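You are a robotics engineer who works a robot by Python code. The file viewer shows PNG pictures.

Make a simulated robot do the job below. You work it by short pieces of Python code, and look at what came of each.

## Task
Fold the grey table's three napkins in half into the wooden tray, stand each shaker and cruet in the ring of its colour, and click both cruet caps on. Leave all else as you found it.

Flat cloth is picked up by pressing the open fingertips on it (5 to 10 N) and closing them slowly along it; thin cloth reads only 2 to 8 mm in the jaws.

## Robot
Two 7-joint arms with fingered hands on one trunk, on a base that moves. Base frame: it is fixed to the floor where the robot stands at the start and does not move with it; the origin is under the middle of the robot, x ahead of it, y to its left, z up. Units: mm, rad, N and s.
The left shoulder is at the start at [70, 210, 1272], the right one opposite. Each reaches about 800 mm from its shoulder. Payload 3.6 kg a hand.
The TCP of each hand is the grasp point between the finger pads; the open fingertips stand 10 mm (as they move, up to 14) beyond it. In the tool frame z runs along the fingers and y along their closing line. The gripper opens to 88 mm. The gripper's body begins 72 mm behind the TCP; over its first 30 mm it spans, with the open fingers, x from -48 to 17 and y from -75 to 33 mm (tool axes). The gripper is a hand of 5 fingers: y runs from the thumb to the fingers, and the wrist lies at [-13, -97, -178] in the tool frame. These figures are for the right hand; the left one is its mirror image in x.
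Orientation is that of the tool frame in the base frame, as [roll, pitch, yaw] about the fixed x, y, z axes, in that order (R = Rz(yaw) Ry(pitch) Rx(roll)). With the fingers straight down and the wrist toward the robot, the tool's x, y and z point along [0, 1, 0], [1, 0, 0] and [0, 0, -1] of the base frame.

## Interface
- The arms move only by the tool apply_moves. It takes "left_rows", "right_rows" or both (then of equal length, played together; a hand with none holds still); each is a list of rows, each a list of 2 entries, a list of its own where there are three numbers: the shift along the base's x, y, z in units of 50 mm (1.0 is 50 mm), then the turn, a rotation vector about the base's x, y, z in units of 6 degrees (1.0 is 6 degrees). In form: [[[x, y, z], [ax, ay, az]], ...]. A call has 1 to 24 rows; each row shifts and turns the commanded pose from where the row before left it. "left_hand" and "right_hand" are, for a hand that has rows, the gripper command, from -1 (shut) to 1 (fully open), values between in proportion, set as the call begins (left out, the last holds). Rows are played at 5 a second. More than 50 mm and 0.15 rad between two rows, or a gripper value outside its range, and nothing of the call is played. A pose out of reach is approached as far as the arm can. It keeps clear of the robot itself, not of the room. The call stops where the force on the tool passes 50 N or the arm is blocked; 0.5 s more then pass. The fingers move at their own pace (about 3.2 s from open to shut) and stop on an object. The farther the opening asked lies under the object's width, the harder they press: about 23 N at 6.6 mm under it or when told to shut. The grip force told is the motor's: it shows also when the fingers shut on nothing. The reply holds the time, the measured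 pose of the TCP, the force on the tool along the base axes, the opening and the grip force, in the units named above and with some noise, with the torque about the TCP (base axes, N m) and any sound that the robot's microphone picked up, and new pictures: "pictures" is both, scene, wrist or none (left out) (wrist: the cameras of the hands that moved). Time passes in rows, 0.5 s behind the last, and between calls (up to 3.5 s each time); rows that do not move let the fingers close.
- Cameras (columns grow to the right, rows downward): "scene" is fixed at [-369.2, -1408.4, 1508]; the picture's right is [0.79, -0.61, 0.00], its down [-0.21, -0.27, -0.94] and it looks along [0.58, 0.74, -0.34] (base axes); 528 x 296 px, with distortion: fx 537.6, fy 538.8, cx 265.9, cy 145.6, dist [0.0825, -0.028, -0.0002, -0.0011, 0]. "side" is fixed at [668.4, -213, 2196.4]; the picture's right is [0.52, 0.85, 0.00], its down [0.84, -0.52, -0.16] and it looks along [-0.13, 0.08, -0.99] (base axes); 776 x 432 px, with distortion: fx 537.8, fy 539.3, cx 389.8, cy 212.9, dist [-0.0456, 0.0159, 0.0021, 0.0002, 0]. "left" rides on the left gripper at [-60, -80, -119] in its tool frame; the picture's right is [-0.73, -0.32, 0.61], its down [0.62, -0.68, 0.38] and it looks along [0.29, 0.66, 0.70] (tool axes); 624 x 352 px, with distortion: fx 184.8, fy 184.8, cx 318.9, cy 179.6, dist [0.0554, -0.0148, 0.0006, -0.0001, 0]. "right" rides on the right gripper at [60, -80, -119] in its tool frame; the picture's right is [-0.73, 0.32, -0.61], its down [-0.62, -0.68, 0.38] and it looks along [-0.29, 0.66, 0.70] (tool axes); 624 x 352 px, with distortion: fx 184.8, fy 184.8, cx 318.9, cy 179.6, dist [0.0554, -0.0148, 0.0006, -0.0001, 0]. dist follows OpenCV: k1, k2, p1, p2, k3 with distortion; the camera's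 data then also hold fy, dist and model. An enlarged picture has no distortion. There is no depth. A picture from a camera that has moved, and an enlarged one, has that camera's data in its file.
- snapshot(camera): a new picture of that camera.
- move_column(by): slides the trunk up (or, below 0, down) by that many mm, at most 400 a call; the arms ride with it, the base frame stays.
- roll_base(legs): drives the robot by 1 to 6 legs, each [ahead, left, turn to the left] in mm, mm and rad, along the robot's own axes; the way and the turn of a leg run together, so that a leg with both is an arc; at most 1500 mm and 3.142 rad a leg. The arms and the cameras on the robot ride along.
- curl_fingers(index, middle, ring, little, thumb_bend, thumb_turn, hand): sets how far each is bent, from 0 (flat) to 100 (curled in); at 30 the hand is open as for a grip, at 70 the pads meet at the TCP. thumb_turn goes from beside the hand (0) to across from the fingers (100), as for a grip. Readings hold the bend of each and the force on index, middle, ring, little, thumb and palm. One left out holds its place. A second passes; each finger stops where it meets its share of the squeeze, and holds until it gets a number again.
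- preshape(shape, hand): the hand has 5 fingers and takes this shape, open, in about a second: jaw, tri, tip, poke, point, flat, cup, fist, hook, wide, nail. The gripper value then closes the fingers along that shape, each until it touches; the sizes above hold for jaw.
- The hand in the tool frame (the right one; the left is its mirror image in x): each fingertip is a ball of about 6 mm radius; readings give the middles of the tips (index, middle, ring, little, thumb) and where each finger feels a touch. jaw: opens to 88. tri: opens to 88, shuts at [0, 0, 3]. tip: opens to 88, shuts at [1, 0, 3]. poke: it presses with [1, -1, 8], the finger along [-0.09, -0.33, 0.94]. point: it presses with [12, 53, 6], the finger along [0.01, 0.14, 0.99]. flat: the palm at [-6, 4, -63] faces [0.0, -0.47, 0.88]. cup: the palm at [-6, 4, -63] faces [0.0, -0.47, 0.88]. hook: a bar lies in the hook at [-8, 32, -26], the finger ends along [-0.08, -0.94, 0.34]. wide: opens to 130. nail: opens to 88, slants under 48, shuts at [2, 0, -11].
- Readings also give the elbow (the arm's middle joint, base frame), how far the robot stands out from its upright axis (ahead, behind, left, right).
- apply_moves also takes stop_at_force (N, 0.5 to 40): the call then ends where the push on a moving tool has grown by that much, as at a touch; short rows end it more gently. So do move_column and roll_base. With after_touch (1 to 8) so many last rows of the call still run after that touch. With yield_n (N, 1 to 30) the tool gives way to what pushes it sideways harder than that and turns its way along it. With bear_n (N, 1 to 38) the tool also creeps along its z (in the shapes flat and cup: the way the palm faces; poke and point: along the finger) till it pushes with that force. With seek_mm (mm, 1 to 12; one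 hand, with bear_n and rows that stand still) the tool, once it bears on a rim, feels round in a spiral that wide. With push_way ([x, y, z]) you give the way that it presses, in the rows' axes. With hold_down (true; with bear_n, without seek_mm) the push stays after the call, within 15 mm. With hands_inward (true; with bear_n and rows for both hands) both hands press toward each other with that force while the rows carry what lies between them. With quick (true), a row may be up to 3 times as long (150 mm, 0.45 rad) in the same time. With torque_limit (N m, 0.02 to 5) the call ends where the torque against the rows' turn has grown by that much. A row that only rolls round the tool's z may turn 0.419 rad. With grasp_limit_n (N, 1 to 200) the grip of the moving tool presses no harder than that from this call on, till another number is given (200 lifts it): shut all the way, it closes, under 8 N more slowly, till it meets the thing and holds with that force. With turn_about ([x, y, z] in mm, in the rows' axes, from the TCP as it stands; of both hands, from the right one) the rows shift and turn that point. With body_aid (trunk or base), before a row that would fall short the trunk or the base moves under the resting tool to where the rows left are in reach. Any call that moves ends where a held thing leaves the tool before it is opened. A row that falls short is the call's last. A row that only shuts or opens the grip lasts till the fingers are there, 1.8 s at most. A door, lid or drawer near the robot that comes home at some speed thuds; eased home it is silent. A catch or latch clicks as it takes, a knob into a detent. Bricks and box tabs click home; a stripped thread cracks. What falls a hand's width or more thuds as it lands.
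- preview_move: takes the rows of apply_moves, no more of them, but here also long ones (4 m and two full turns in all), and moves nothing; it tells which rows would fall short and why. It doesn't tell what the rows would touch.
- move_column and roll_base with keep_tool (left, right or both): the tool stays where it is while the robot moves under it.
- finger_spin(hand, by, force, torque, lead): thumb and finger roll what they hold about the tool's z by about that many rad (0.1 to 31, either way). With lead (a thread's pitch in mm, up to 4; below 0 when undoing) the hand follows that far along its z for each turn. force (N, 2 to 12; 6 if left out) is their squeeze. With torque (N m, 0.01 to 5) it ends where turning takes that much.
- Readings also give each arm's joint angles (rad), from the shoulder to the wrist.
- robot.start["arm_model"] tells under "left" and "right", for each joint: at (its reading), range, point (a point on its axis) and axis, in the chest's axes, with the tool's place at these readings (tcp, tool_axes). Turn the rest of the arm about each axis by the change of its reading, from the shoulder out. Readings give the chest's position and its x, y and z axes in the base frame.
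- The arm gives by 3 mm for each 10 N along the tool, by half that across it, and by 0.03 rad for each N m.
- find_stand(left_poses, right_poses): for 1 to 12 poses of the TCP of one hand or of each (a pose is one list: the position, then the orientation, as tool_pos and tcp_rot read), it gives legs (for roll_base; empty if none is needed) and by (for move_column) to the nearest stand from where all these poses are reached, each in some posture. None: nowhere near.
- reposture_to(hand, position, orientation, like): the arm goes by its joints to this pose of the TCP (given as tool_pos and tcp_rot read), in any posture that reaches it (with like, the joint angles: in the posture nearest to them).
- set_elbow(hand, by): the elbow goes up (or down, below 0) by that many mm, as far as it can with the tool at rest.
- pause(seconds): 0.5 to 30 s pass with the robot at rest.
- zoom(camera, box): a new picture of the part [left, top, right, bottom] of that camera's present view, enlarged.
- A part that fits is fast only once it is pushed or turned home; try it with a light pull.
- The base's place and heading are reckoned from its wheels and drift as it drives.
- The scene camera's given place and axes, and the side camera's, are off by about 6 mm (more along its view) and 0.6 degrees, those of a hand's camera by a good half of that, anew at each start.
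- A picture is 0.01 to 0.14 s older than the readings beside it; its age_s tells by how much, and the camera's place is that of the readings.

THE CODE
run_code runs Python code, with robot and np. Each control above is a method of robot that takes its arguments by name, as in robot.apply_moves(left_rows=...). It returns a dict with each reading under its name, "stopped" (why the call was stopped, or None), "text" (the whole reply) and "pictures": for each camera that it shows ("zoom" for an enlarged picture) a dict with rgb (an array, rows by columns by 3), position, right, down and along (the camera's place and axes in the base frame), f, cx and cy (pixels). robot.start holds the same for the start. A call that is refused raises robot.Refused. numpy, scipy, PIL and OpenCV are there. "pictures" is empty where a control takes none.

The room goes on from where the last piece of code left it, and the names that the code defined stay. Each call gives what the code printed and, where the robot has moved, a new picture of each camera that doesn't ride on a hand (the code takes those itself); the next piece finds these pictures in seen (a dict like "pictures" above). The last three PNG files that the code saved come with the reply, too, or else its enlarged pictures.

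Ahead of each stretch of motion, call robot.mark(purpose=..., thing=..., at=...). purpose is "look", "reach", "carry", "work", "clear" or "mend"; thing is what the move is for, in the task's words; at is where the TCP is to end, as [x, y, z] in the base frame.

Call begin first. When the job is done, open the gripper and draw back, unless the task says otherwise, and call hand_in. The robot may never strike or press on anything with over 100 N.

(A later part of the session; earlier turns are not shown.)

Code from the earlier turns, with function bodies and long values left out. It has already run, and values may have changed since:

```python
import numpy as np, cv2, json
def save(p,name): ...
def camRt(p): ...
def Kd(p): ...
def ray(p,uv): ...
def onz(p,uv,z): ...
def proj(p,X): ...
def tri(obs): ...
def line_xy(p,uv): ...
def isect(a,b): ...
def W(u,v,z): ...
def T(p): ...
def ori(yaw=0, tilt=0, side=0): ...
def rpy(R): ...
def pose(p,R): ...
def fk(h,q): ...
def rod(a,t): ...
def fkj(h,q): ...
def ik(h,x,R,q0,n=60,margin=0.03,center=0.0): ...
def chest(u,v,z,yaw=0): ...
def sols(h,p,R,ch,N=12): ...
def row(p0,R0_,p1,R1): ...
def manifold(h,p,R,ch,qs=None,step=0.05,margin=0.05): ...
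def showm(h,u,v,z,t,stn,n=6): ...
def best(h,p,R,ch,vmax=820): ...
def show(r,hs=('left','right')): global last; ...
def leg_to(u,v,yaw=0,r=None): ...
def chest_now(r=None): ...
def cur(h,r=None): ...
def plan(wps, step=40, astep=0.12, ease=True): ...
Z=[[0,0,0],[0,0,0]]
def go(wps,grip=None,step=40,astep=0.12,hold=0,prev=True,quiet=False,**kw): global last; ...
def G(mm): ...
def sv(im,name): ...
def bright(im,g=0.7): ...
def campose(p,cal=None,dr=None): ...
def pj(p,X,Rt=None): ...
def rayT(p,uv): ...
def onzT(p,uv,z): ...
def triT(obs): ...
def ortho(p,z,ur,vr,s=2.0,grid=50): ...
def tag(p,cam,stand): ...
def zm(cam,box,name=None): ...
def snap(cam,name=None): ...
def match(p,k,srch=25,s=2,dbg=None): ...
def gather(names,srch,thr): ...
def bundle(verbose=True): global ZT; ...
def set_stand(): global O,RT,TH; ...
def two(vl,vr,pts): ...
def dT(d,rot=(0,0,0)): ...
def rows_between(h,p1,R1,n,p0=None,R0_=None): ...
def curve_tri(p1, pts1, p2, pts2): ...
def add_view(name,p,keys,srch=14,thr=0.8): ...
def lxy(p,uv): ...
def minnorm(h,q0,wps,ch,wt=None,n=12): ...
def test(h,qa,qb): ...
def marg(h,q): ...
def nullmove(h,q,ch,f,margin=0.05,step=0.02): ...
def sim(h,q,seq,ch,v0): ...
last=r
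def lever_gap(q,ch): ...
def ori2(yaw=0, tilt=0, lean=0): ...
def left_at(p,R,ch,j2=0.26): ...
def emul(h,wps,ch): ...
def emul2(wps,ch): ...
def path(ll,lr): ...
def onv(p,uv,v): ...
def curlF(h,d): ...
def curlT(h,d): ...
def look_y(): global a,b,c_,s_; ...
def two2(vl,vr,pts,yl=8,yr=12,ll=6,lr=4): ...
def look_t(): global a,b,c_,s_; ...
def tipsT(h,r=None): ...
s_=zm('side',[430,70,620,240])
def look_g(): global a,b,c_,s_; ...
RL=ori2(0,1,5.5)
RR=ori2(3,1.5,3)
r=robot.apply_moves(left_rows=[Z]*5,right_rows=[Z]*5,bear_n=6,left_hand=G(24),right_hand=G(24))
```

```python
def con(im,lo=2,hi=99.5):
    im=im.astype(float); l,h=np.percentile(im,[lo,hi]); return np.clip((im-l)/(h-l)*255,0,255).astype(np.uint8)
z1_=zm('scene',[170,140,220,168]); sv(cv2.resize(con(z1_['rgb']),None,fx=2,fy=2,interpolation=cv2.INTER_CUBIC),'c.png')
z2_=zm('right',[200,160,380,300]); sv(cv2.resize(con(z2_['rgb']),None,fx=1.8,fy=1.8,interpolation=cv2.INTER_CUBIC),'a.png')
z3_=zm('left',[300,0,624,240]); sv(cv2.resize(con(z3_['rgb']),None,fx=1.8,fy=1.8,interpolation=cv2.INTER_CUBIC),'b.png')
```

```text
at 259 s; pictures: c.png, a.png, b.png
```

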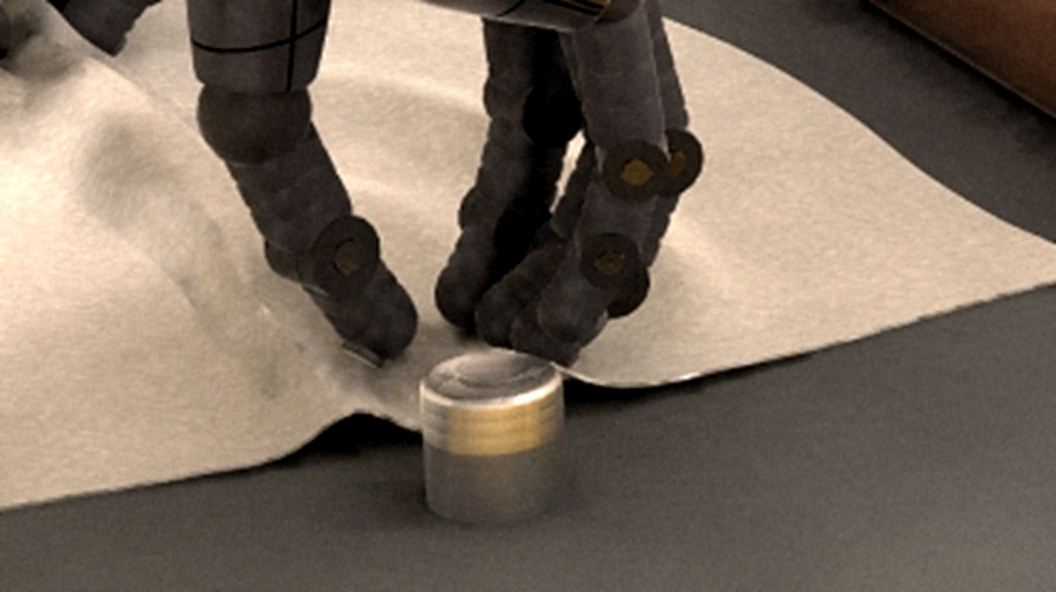

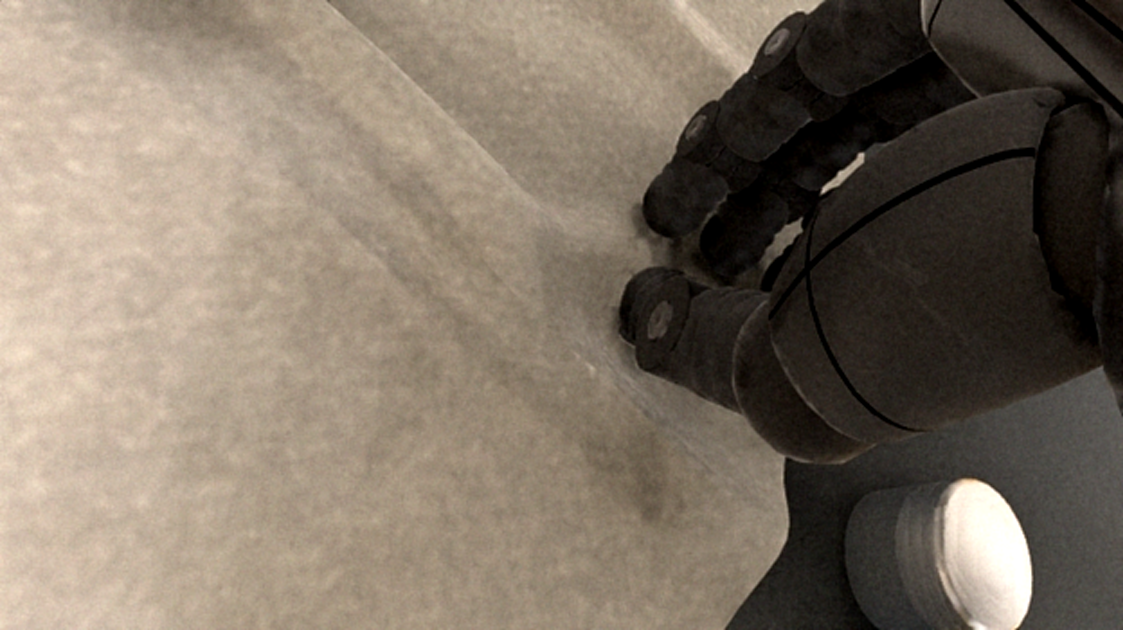

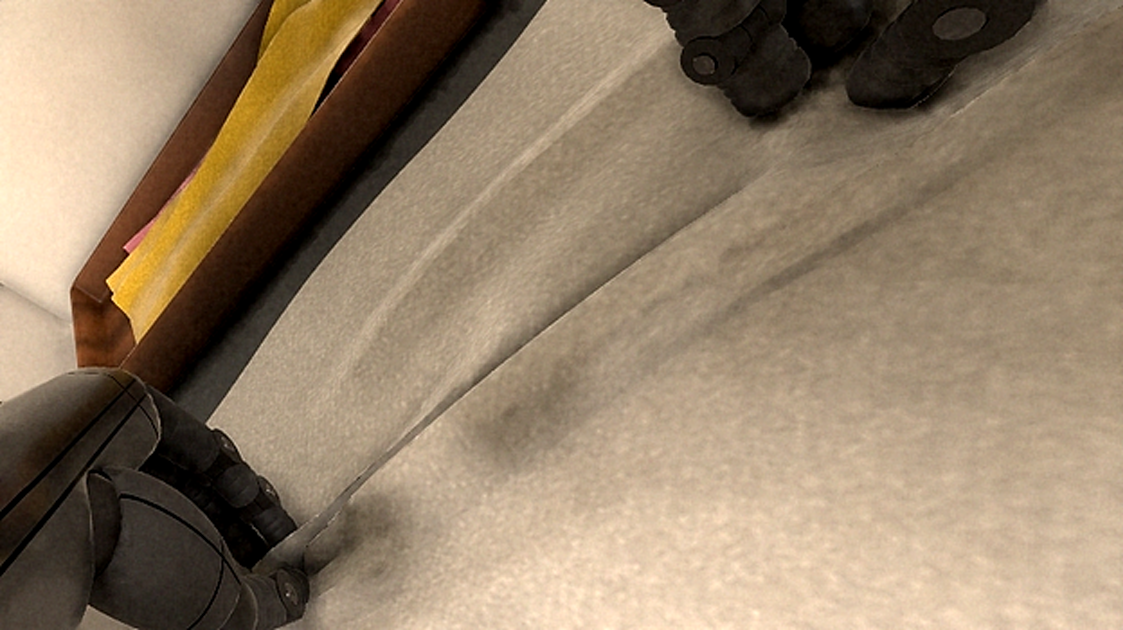

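```python
robot.mark(purpose='mend',thing='grey napkin',at=list(map(float,W(124,654,832))))
r=robot.apply_moves(left_rows=[Z]*4,left_hand=-1,bear_n=4); show(r,['left']); print(tipsT('left'))
r=go({'left':[(W(122.5,822,814),RL),(W(122.5,820,835),RL)],'right':[(W(124.5,652,820),RR),(W(123,656,836),RR)]},step=[5,8],quiet=True)
r=go({'right':[(W(123,658,836),RR)]},grip=G(44),hold=4)
print(tipsT('left'))
look_g()
```

```text
stopped: None t 260.4
left T [122.77 823.16 810.4 ] rot [3.119, -0.096, 1.46] F [1.0, 1.8, 4.8] open 4.2 grip 23.2 ff [0.0, 0.0, 0.1, 0.1, 0.0, 0.0] elbow [-235.  724. 1093.] q [-0.134, 0.244, -0.086, 1.447, 0.445, -0.641, -0.475]
base [186.3, -4.4, 0.263] chest [-184.97  441.97 1392.4 ]
left joints allow a turn about the tool's z of: [3.142, -0.524] | stops so far: 1
[[129.95 813.61 807.73]
 [128.87 833.46 809.12]
 [125.85 845.97 812.67]
 [127.78 858.42 823.26]
 [124.26 820.92 810.82]]
stopped stopped in row 4 (right hand): the held thing left the tool; the commanded pose is now the measured one
stopped: None t 262.9
right T [122.93 658.08 835.7 ] rot [3.115, -0.052, 1.506] F [-0.3, 0.3, -0.1] open 43.1 grip 0.2 ff [0.0, 0.0, 0.0, 0.0, 0.0, 0.0] elbow [  43.  355. 1108.] q [0.354, -0.058, -1.403, 1.19, -0.34, -1.375, 1.808]
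base [186.2, -4.5, 0.263] chest [-184.26  442.76 1392.3 ]
right joints allow a turn about the tool's z of: [0.0, -2.094] | stops so far: 1
[[129.32 815.98 815.65]
 [128.09 830.9  817.17]
 [120.8  843.51 822.81]
 [124.25 855.32 833.74]
 [122.94 821.76 821.24]]
at 263 s; pictures: scene, side, b.png, c.png, a.png
```

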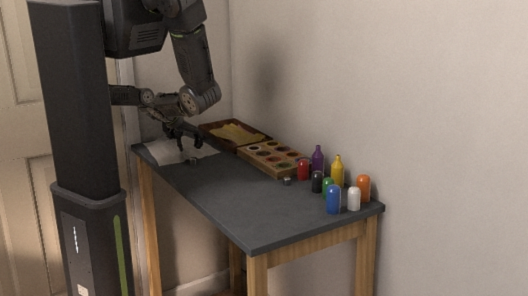

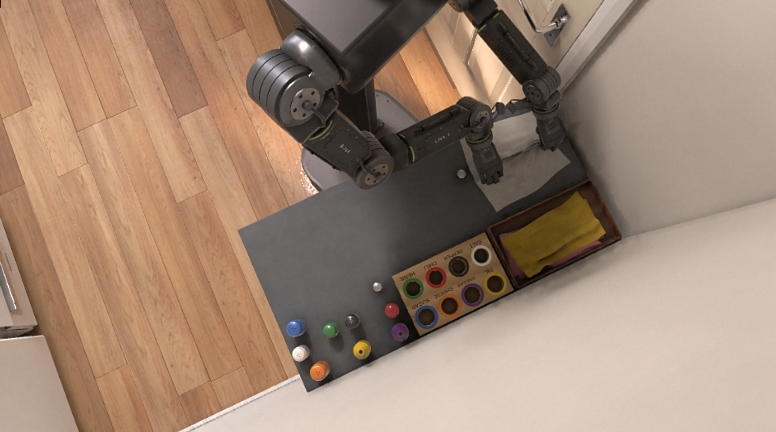

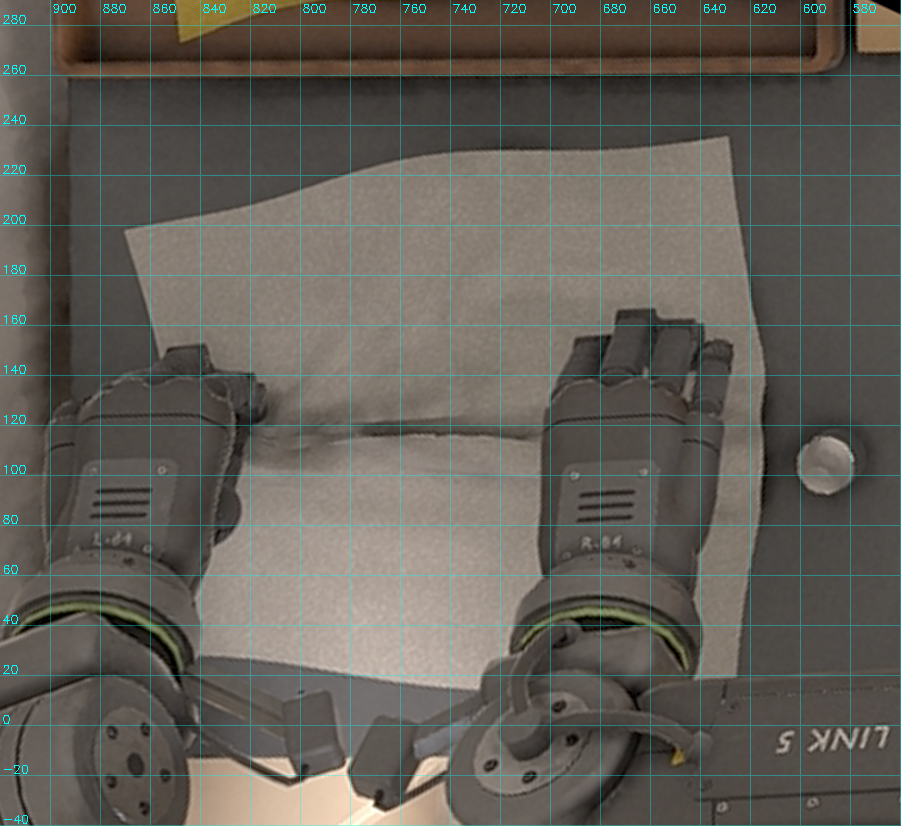

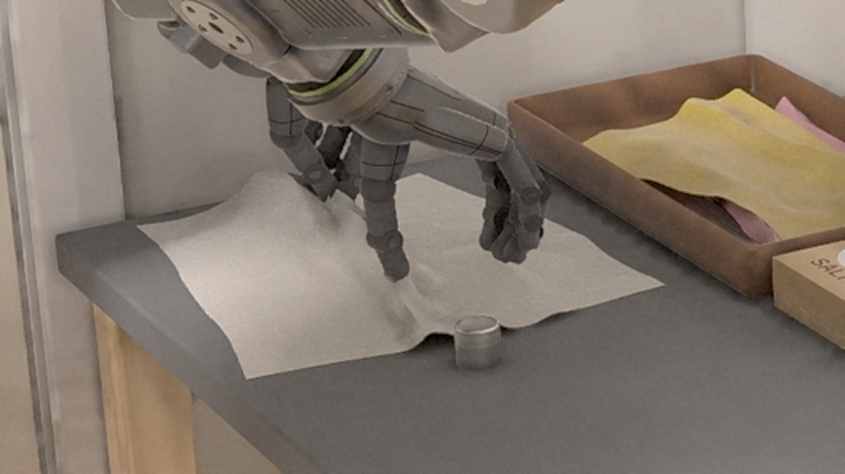

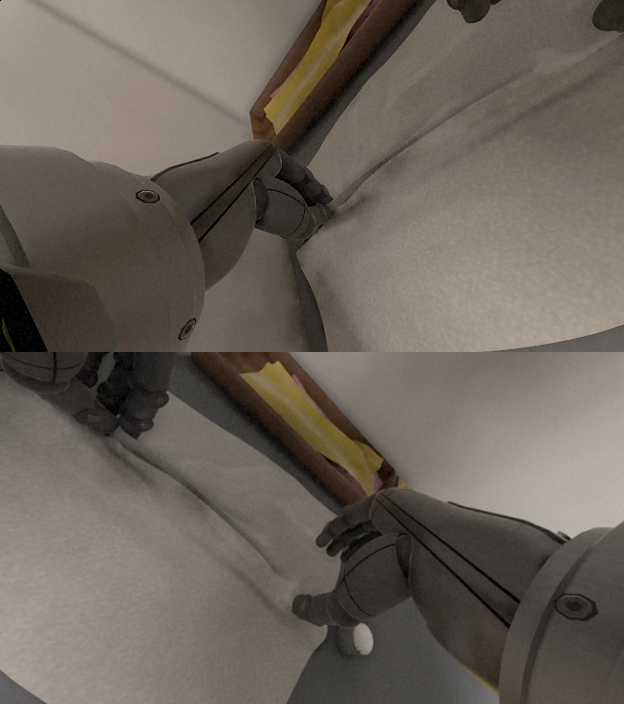

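```python
robot.mark(purpose='mend',thing='grey napkin',at=list(map(float,W(123,817,850))))
r=go({'left':[(W(123,818,850),RL)]},step=8)
print(tipsT('left'))
look_g()
z2_=zm('right',[100,60,380,300]); sv(cv2.resize(con(z2_['rgb']),None,fx=1.8,fy=1.8,interpolation=cv2.INTER_CUBIC),'a.png')
```

```text
stopped: None t 264.3
left T [123.16 818.07 850.1 ] rot [3.128, -0.096, 1.459] F [0.3, -0.7, -0.7] open 0.0 grip 22.5 ff [0.0, 0.1, 0.0, 0.0, 0.0, 0.0] elbow [-248.  721. 1094.] q [-0.178, 0.244, -0.061, 1.634, 0.384, -0.787, -0.405]
base [186.2, -4.5, 0.263] chest [-184.24  442.66 1392.3 ]
left joints allow a turn about the tool's z of: [3.491, -0.524] | stops so far: 1
[[131.23 813.5  845.75]
 [129.97 828.42 847.27]
 [122.66 841.01 852.91]
 [126.08 852.83 863.84]
 [124.84 819.27 851.34]]
at 264 s; pictures: scene, side, b.png, c.png, a.png
```

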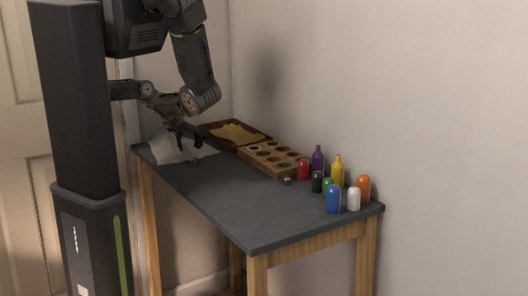

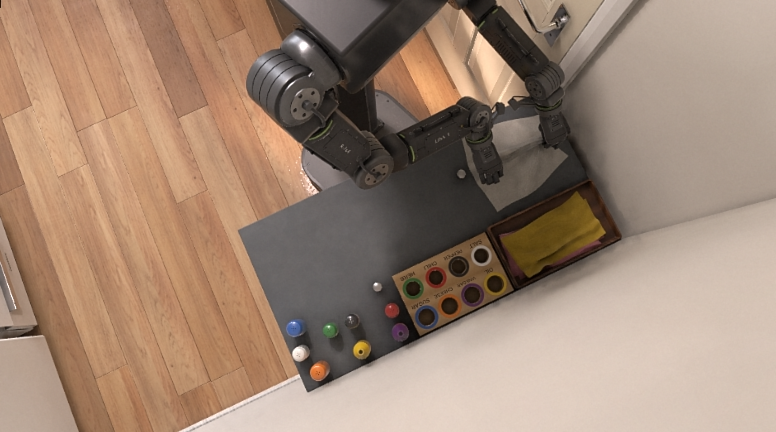

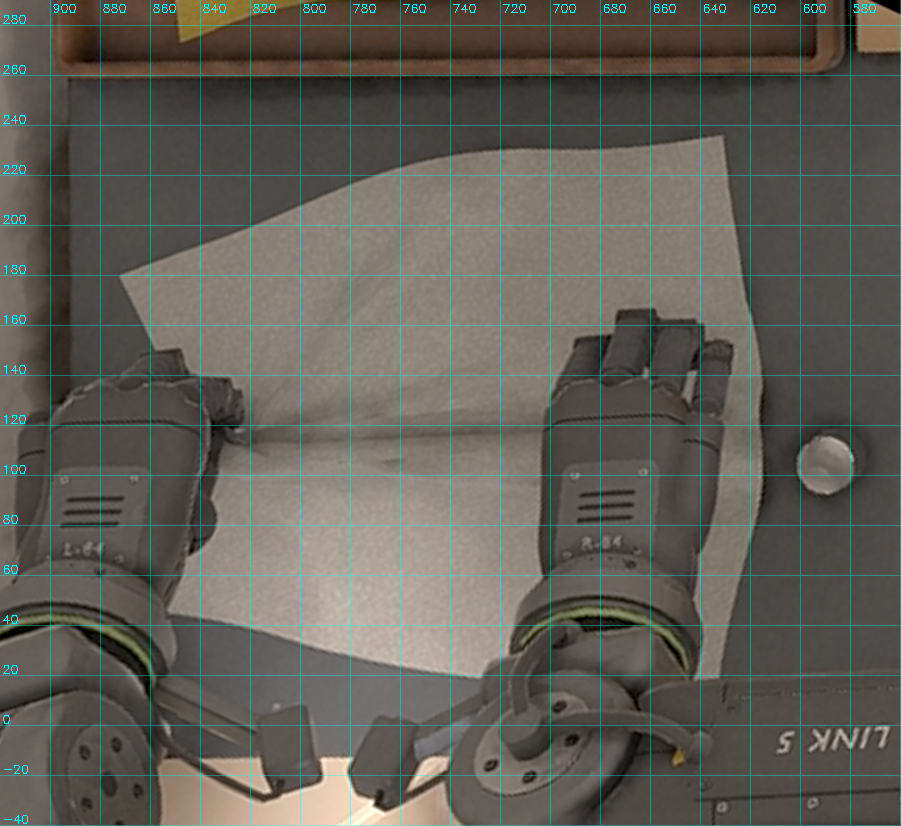

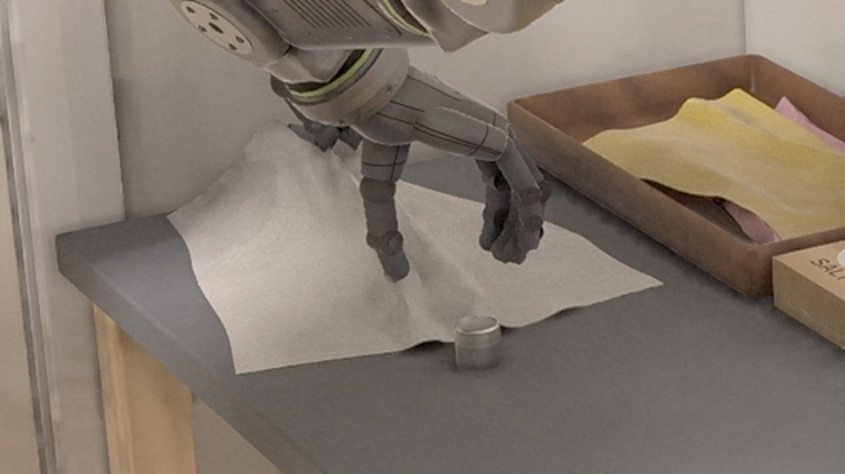

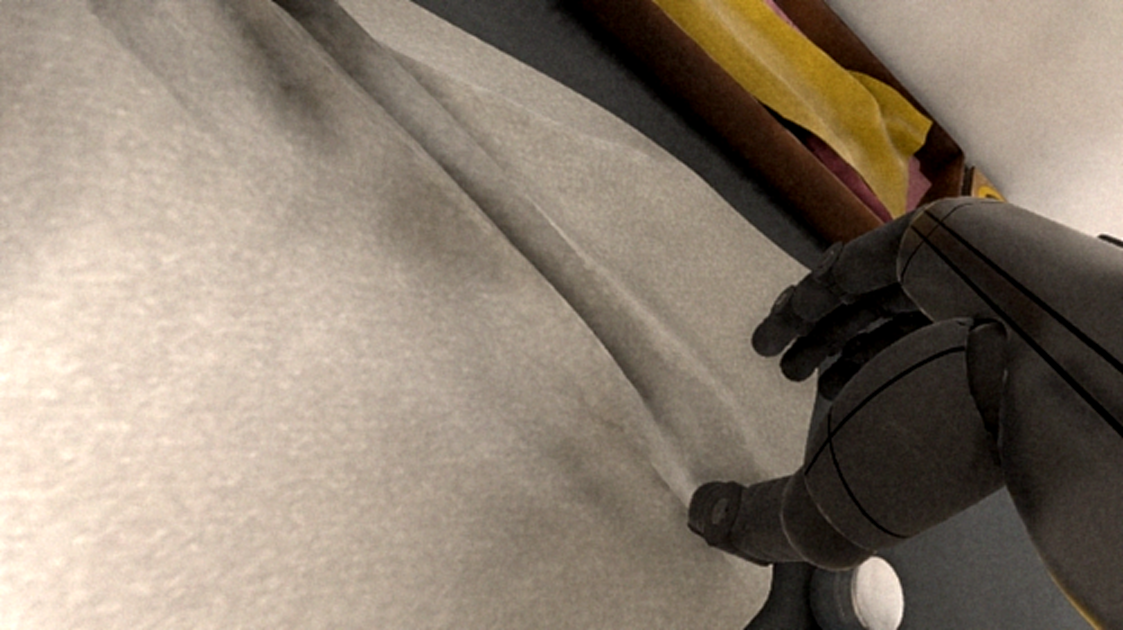

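```python
z3_=zm('left',[270,0,624,300]); sv(cv2.resize(con(z3_['rgb']),None,fx=2,fy=2,interpolation=cv2.INTER_CUBIC),'b.png')
z4_=zm('right',[0,0,220,160]); sv(cv2.resize(con(z4_['rgb']),None,fx=2,fy=2,interpolation=cv2.INTER_CUBIC),'a.png')
z1_=zm('scene',[145,122,225,167]); sv(cv2.resize(con(z1_['rgb']),None,fx=2.2,fy=2.2,interpolation=cv2.INTER_CUBIC),'c.png')
```

```text
at 264 s; pictures: b.png, a.png, c.png
```

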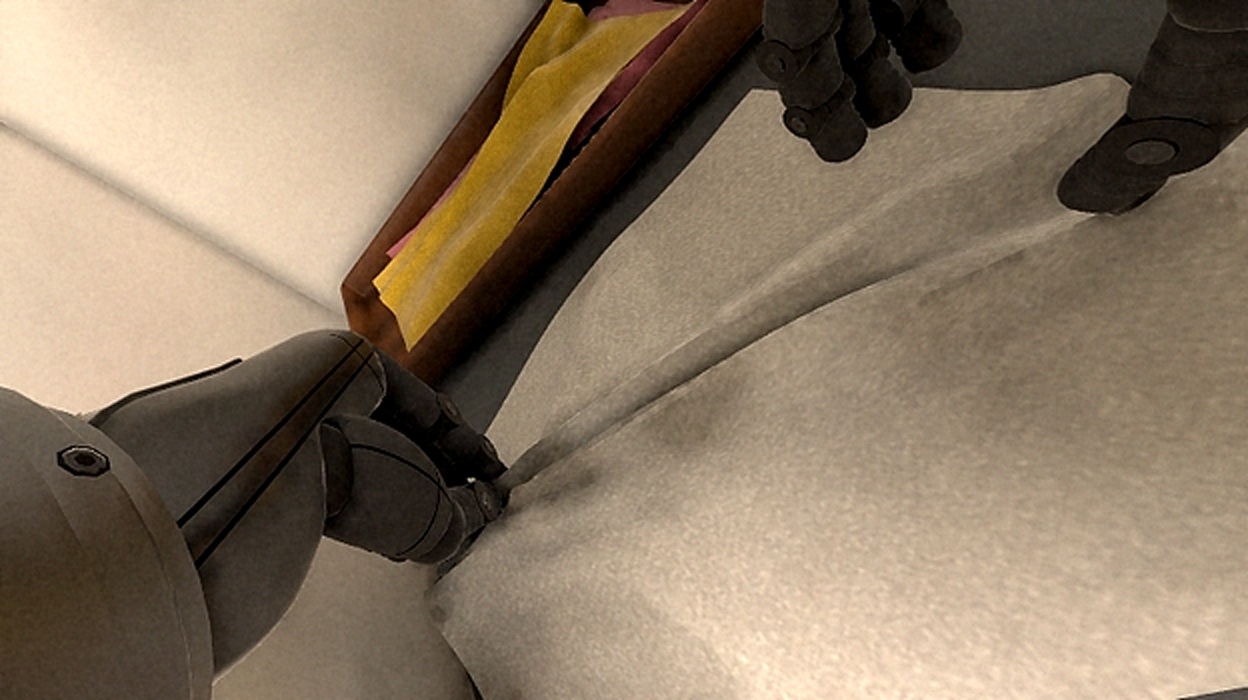

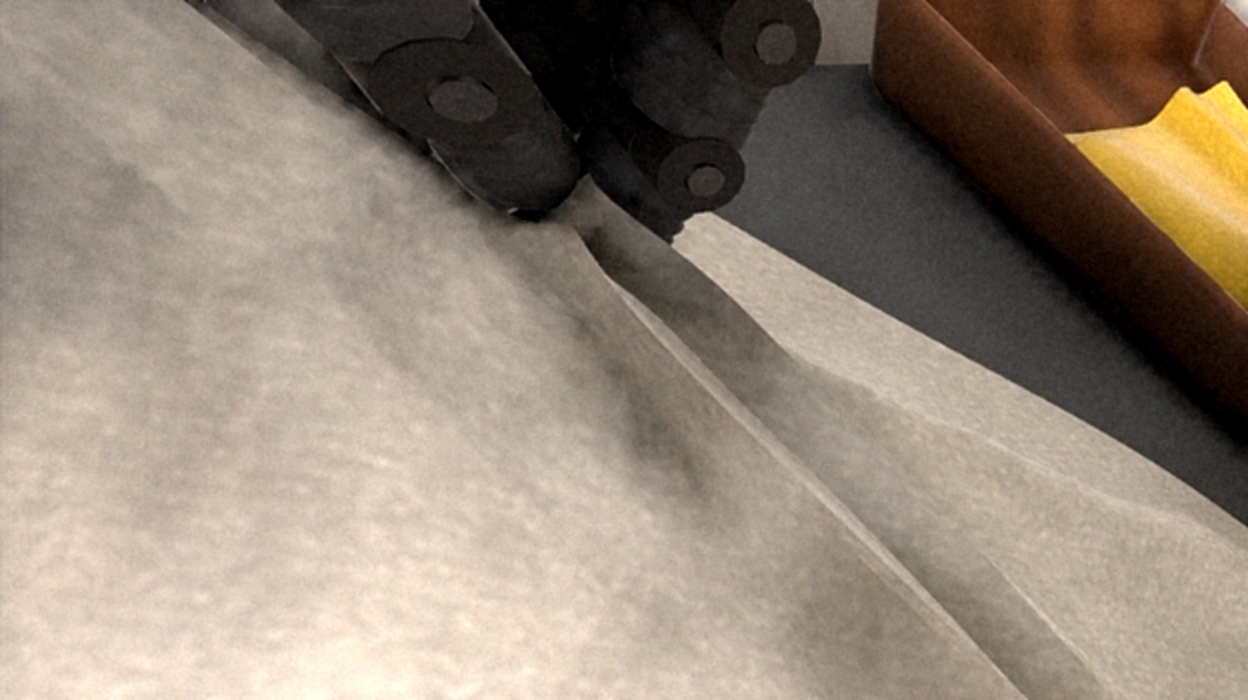

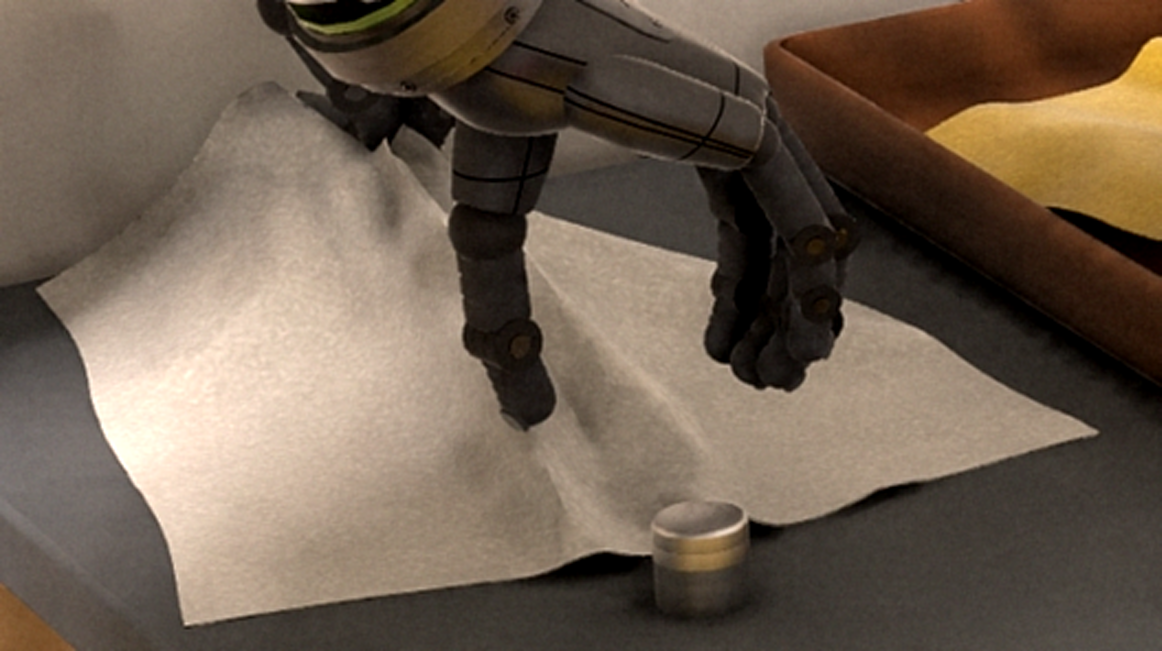

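```python
robot.mark(purpose='mend',thing='grey napkin',at=list(map(float,W(123.5,659,810))))
r=go({'right':[(W(123.7,659,812.5),RR)],'left':[(W(123,817,842),RL)]},grip={'right':G(48),'left':None},step=6,quiet=True)
r=robot.apply_moves(right_rows=[Z]*4,bear_n=5); show(r,['right']); print(tipsT('right'))
look_g()
```

```text
stopped: None t 266.8
right T [123.28 659.43 810.8 ] rot [3.117, -0.054, 1.508] F [0.2, -0.8, 6.8] open 47.3 grip 0.0 ff [0.0, 0.0, 0.1, 0.0, 0.0, 0.0] elbow [  34.  366. 1110.] q [0.347, -0.103, -1.405, 1.045, -0.36, -1.279, 1.85]
base [186.2, -4.5, 0.263] chest [-184.78  442.09 1392.5 ]
right joints allow a turn about the tool's z of: [0.0, -2.618] | stops so far: 1
[[152.95 665.82 808.79]
 [153.74 652.66 808.18]
 [154.61 638.53 810.73]
 [156.5  624.46 820.41]
 [ 93.28 658.13 807.27]]
at 267 s; pictures: scene, side, b.png, c.png, a.png
```

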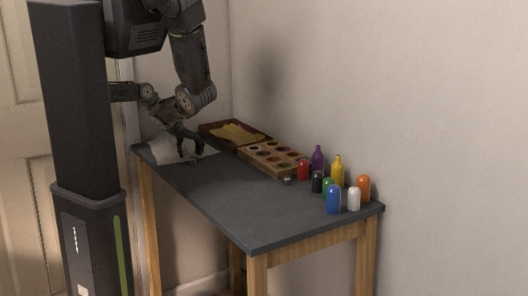

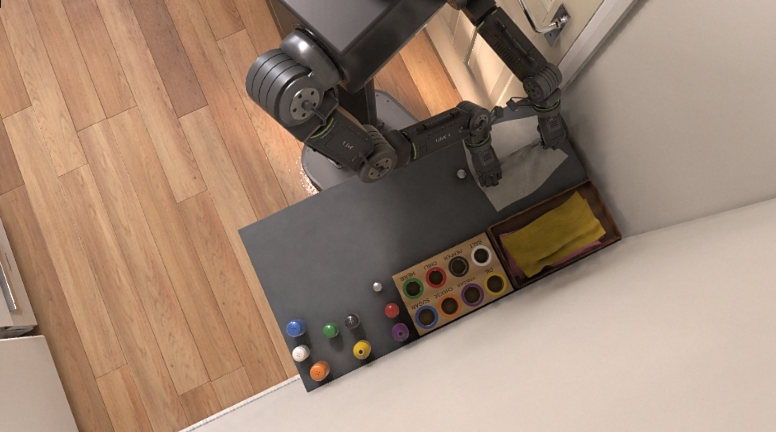

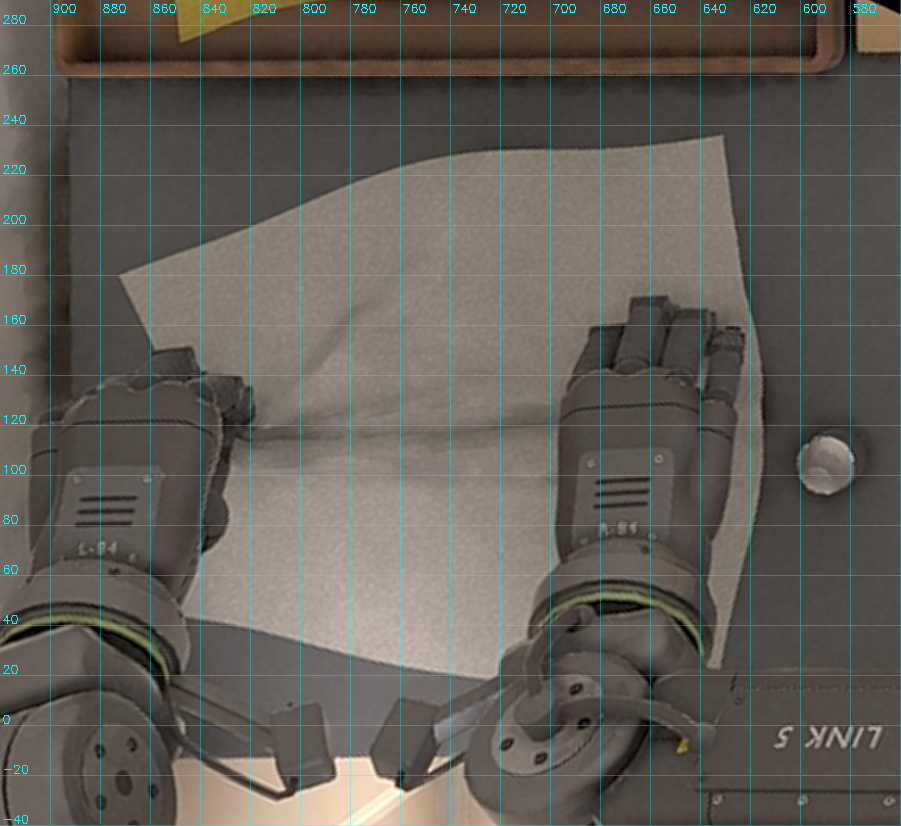

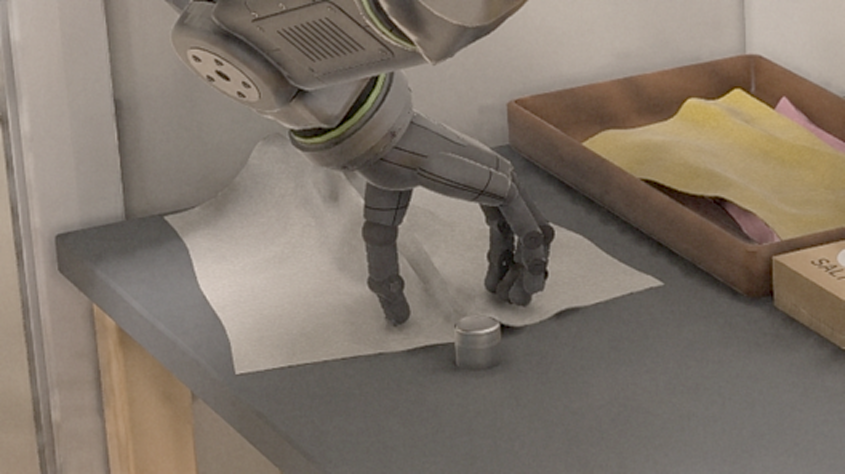

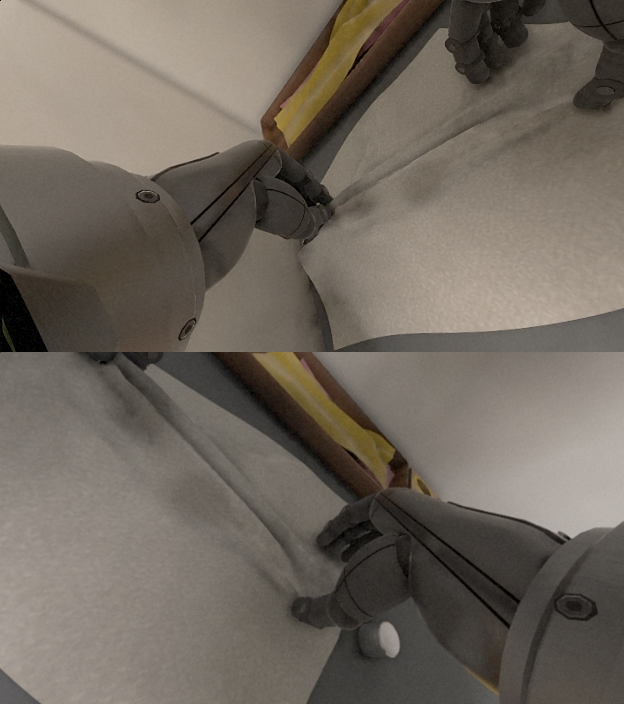

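```python
r=robot.apply_moves(right_rows=[Z]*4,bear_n=5,right_hand=G(28)); show(r,['right']); print(tipsT('right'))
def look_p():
    global z1_,z2_,z3_,s_
    z3_=zm('left',[300,0,624,220]); z2_=zm('right',[100,60,380,300])
    sv(np.vstack([cv2.resize(con(z_['rgb']),None,fx=1.5,fy=1.5,interpolation=cv2.INTER_CUBIC) for z_ in (z3_,z2_)]),'a.png')
    z1_=zm('scene',[145,122,225,167]); sv(cv2.resize(con(z1_['rgb']),None,fx=2.2,fy=2.2,interpolation=cv2.INTER_CUBIC),'c.png')
    s_=zm('side',[430,70,620,240]); sv(ortho(s_,802.3,(-40,290),(560,920),2.5,grid=20),'b.png')
look_p()
```

```text
stopped: stopped in row 1 (right hand): the held thing left the tool; the commanded pose is now the measured one t 268.6
right T [125.12 660.04 810.6 ] rot [3.115, -0.052, 1.506] F [1.3, -0.6, 3.6] open 26.8 grip 0.0 ff [0.0, 0.0, 0.0, 0.0, 0.0, 0.0] elbow [  35.  367. 1110.] q [0.349, -0.105, -1.403, 1.04, -0.363, -1.278, 1.85]
base [186.3, -4.5, 0.263] chest [-183.81  442.41 1392.4 ]
right joints allow a turn about the tool's z of: [0.0, -2.618] | stops so far: 1 | stopped in row 1 (right hand): the held thing left the tool; the commanded pose is now the measured one
[[146.32 665.96 808.32]
 [146.02 652.35 807.38]
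 [146.26 637.76 810.52]
 [148.89 623.96 820.16]
 [106.08 659.5  808.21]]
at 269 s; pictures: scene, side, a.png, c.png, b.png
```

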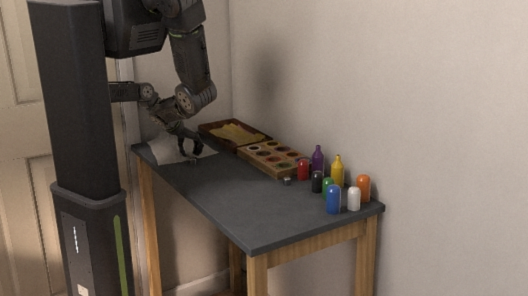

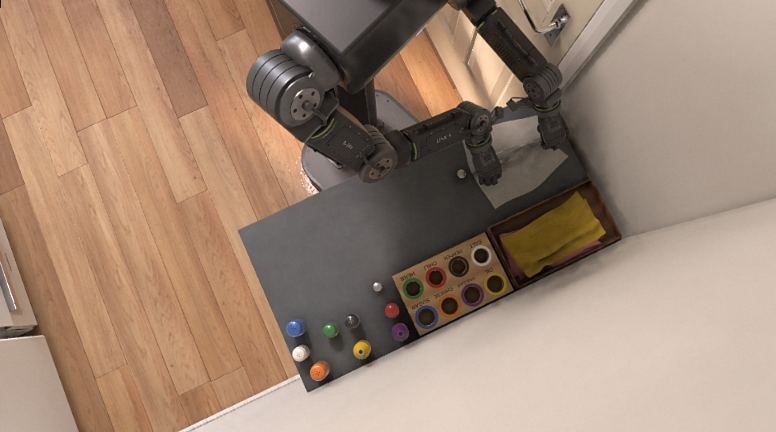

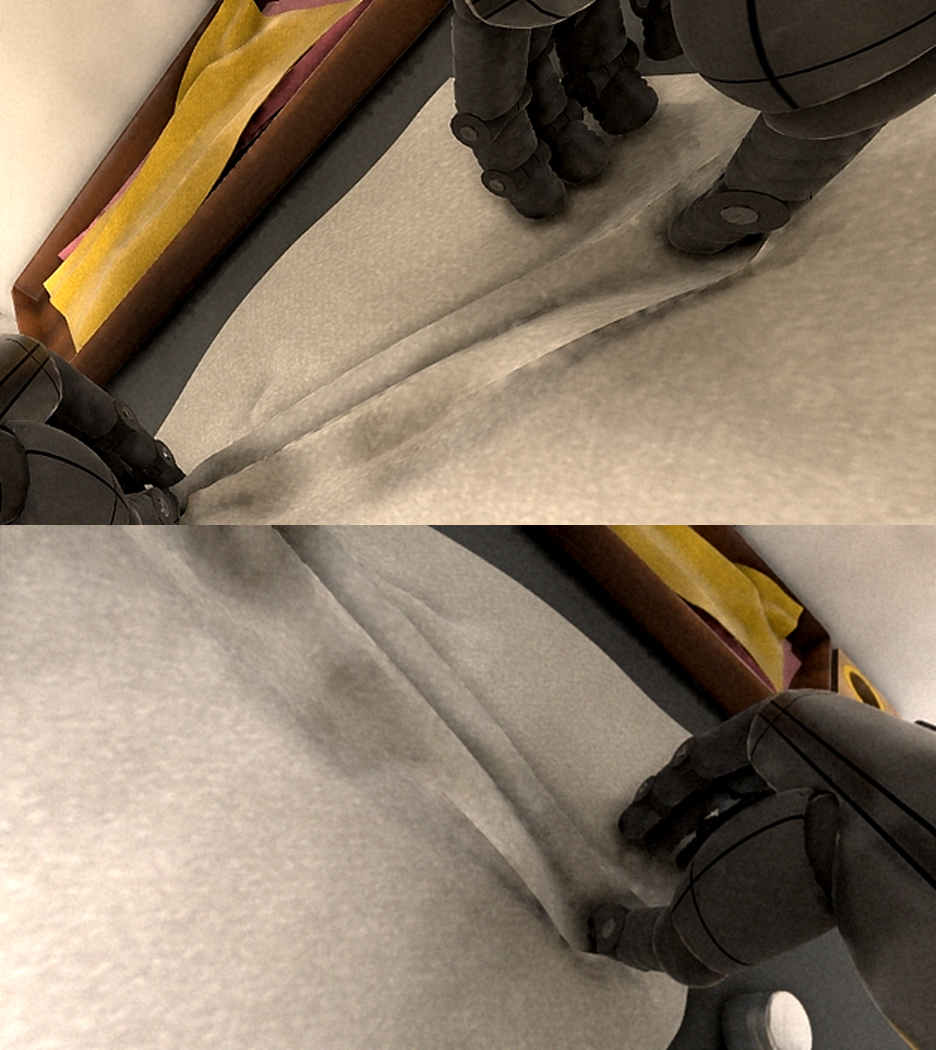

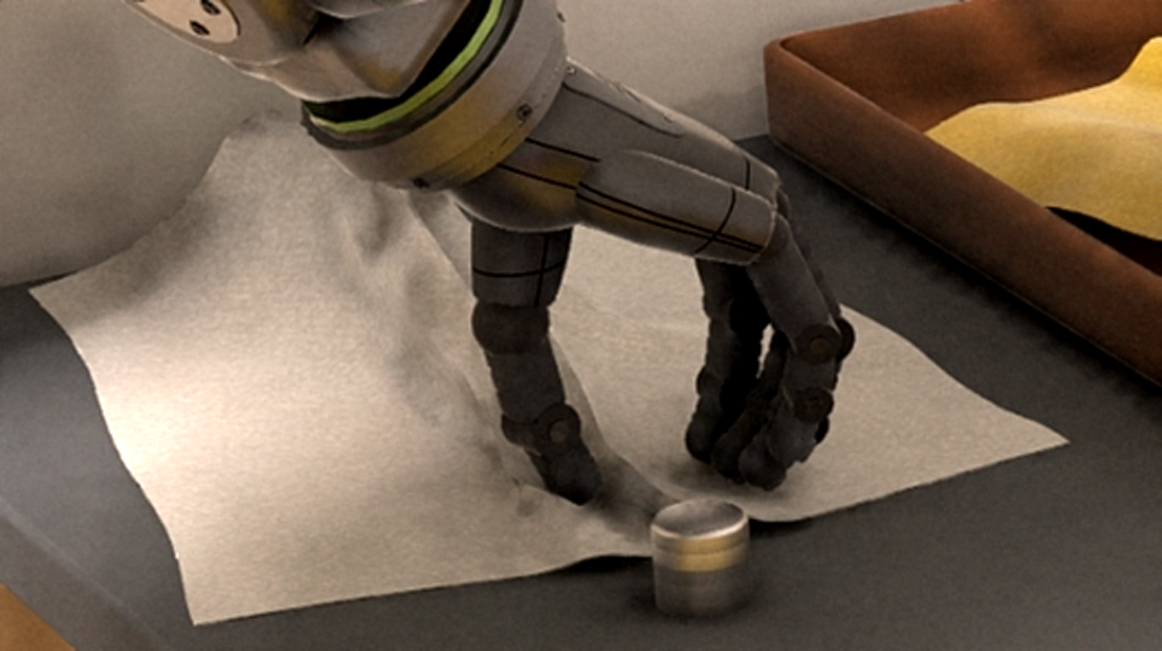

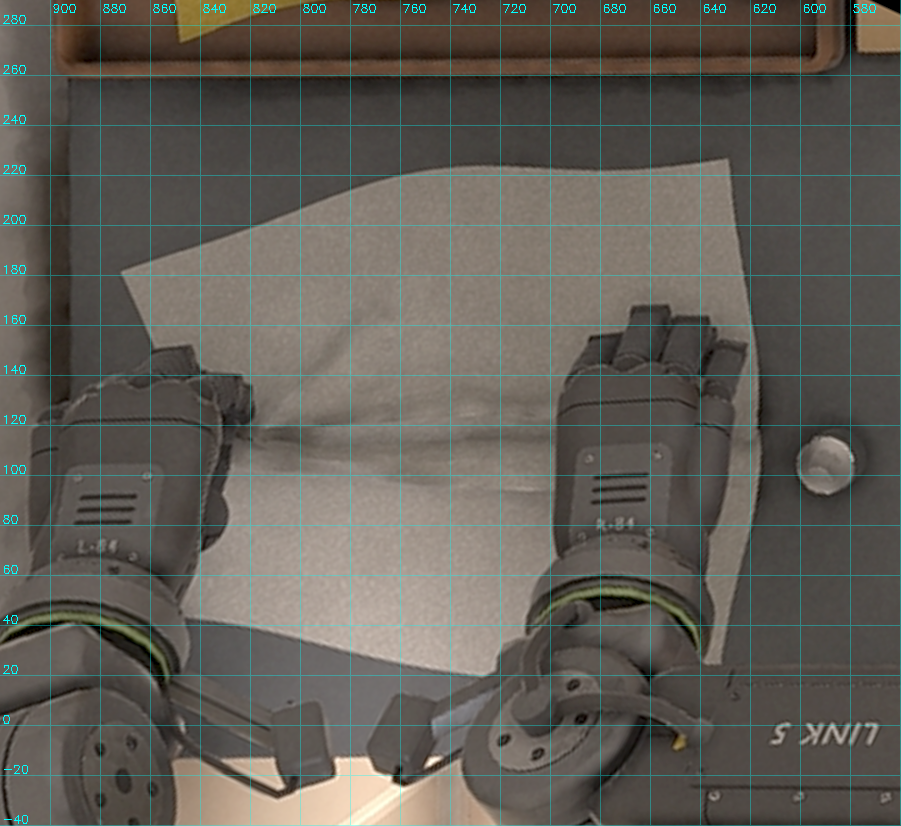

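```python
r=robot.apply_moves(right_rows=[Z]*6,bear_n=4,right_hand=-1); show(r,['right']); print(tipsT('right'))
if last['right_opening']>6:
    r=robot.apply_moves(right_rows=[Z]*4,right_hand=-1); show(r,['right'])
robot.mark(purpose='carry',thing='grey napkin',at=list(map(float,W(135,817,880))))
r=go({'right':[(W(124,660,820),RR),(W(124,659,845),ori2(5,4,3))]},step=[4,10])
print(tipsT('right'))
look_p()
```

```text
stopped: None t 271.5
right T [123.51 660.06 810.6 ] rot [3.115, -0.052, 1.508] F [-2.4, -0.1, 4.4] open 0.0 grip 23.5 ff [0.0, 0.0, 0.1, 0.0, 0.0, 0.0] elbow [  34.  367. 1110.] q [0.346, -0.105, -1.401, 1.042, -0.365, -1.278, 1.85]
base [186.2, -4.5, 0.263] chest [-185.04  442.57 1392.4 ]
right joints allow a turn about the tool's z of: [0.0, -2.618] | stops so far: 1
[[121.85 665.43 809.65]
 [125.27 653.14 806.57]
 [123.91 637.27 809.49]
 [125.45 624.04 818.74]
 [113.23 658.76 807.78]]
stopped: None t 273.2
right T [124.55 658.87 843.4 ] rot [3.073, -0.052, 1.545] F [-0.6, -0.1, -0.2] open 0.0 grip 23.4 ff [0.1, 0.0, 0.1, 0.0, 0.0, 0.0] elbow [  53.  352. 1111.] q [0.391, -0.037, -1.473, 1.23, -0.332, -1.4, 1.829]
base [186.2, -4.5, 0.263] chest [-184.16  442.77 1391.9 ]
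right joints allow a turn about the tool's z of: [0.0, -2.094] | stops so far: 1
[[122.75 664.19 842.39]
 [126.73 652.03 839.43]
 [125.8  636.12 842.26]
 [127.41 622.91 851.53]
 [114.45 657.22 840.15]]
at 273 s; pictures: scene, side, a.png, c.png, b.png
```

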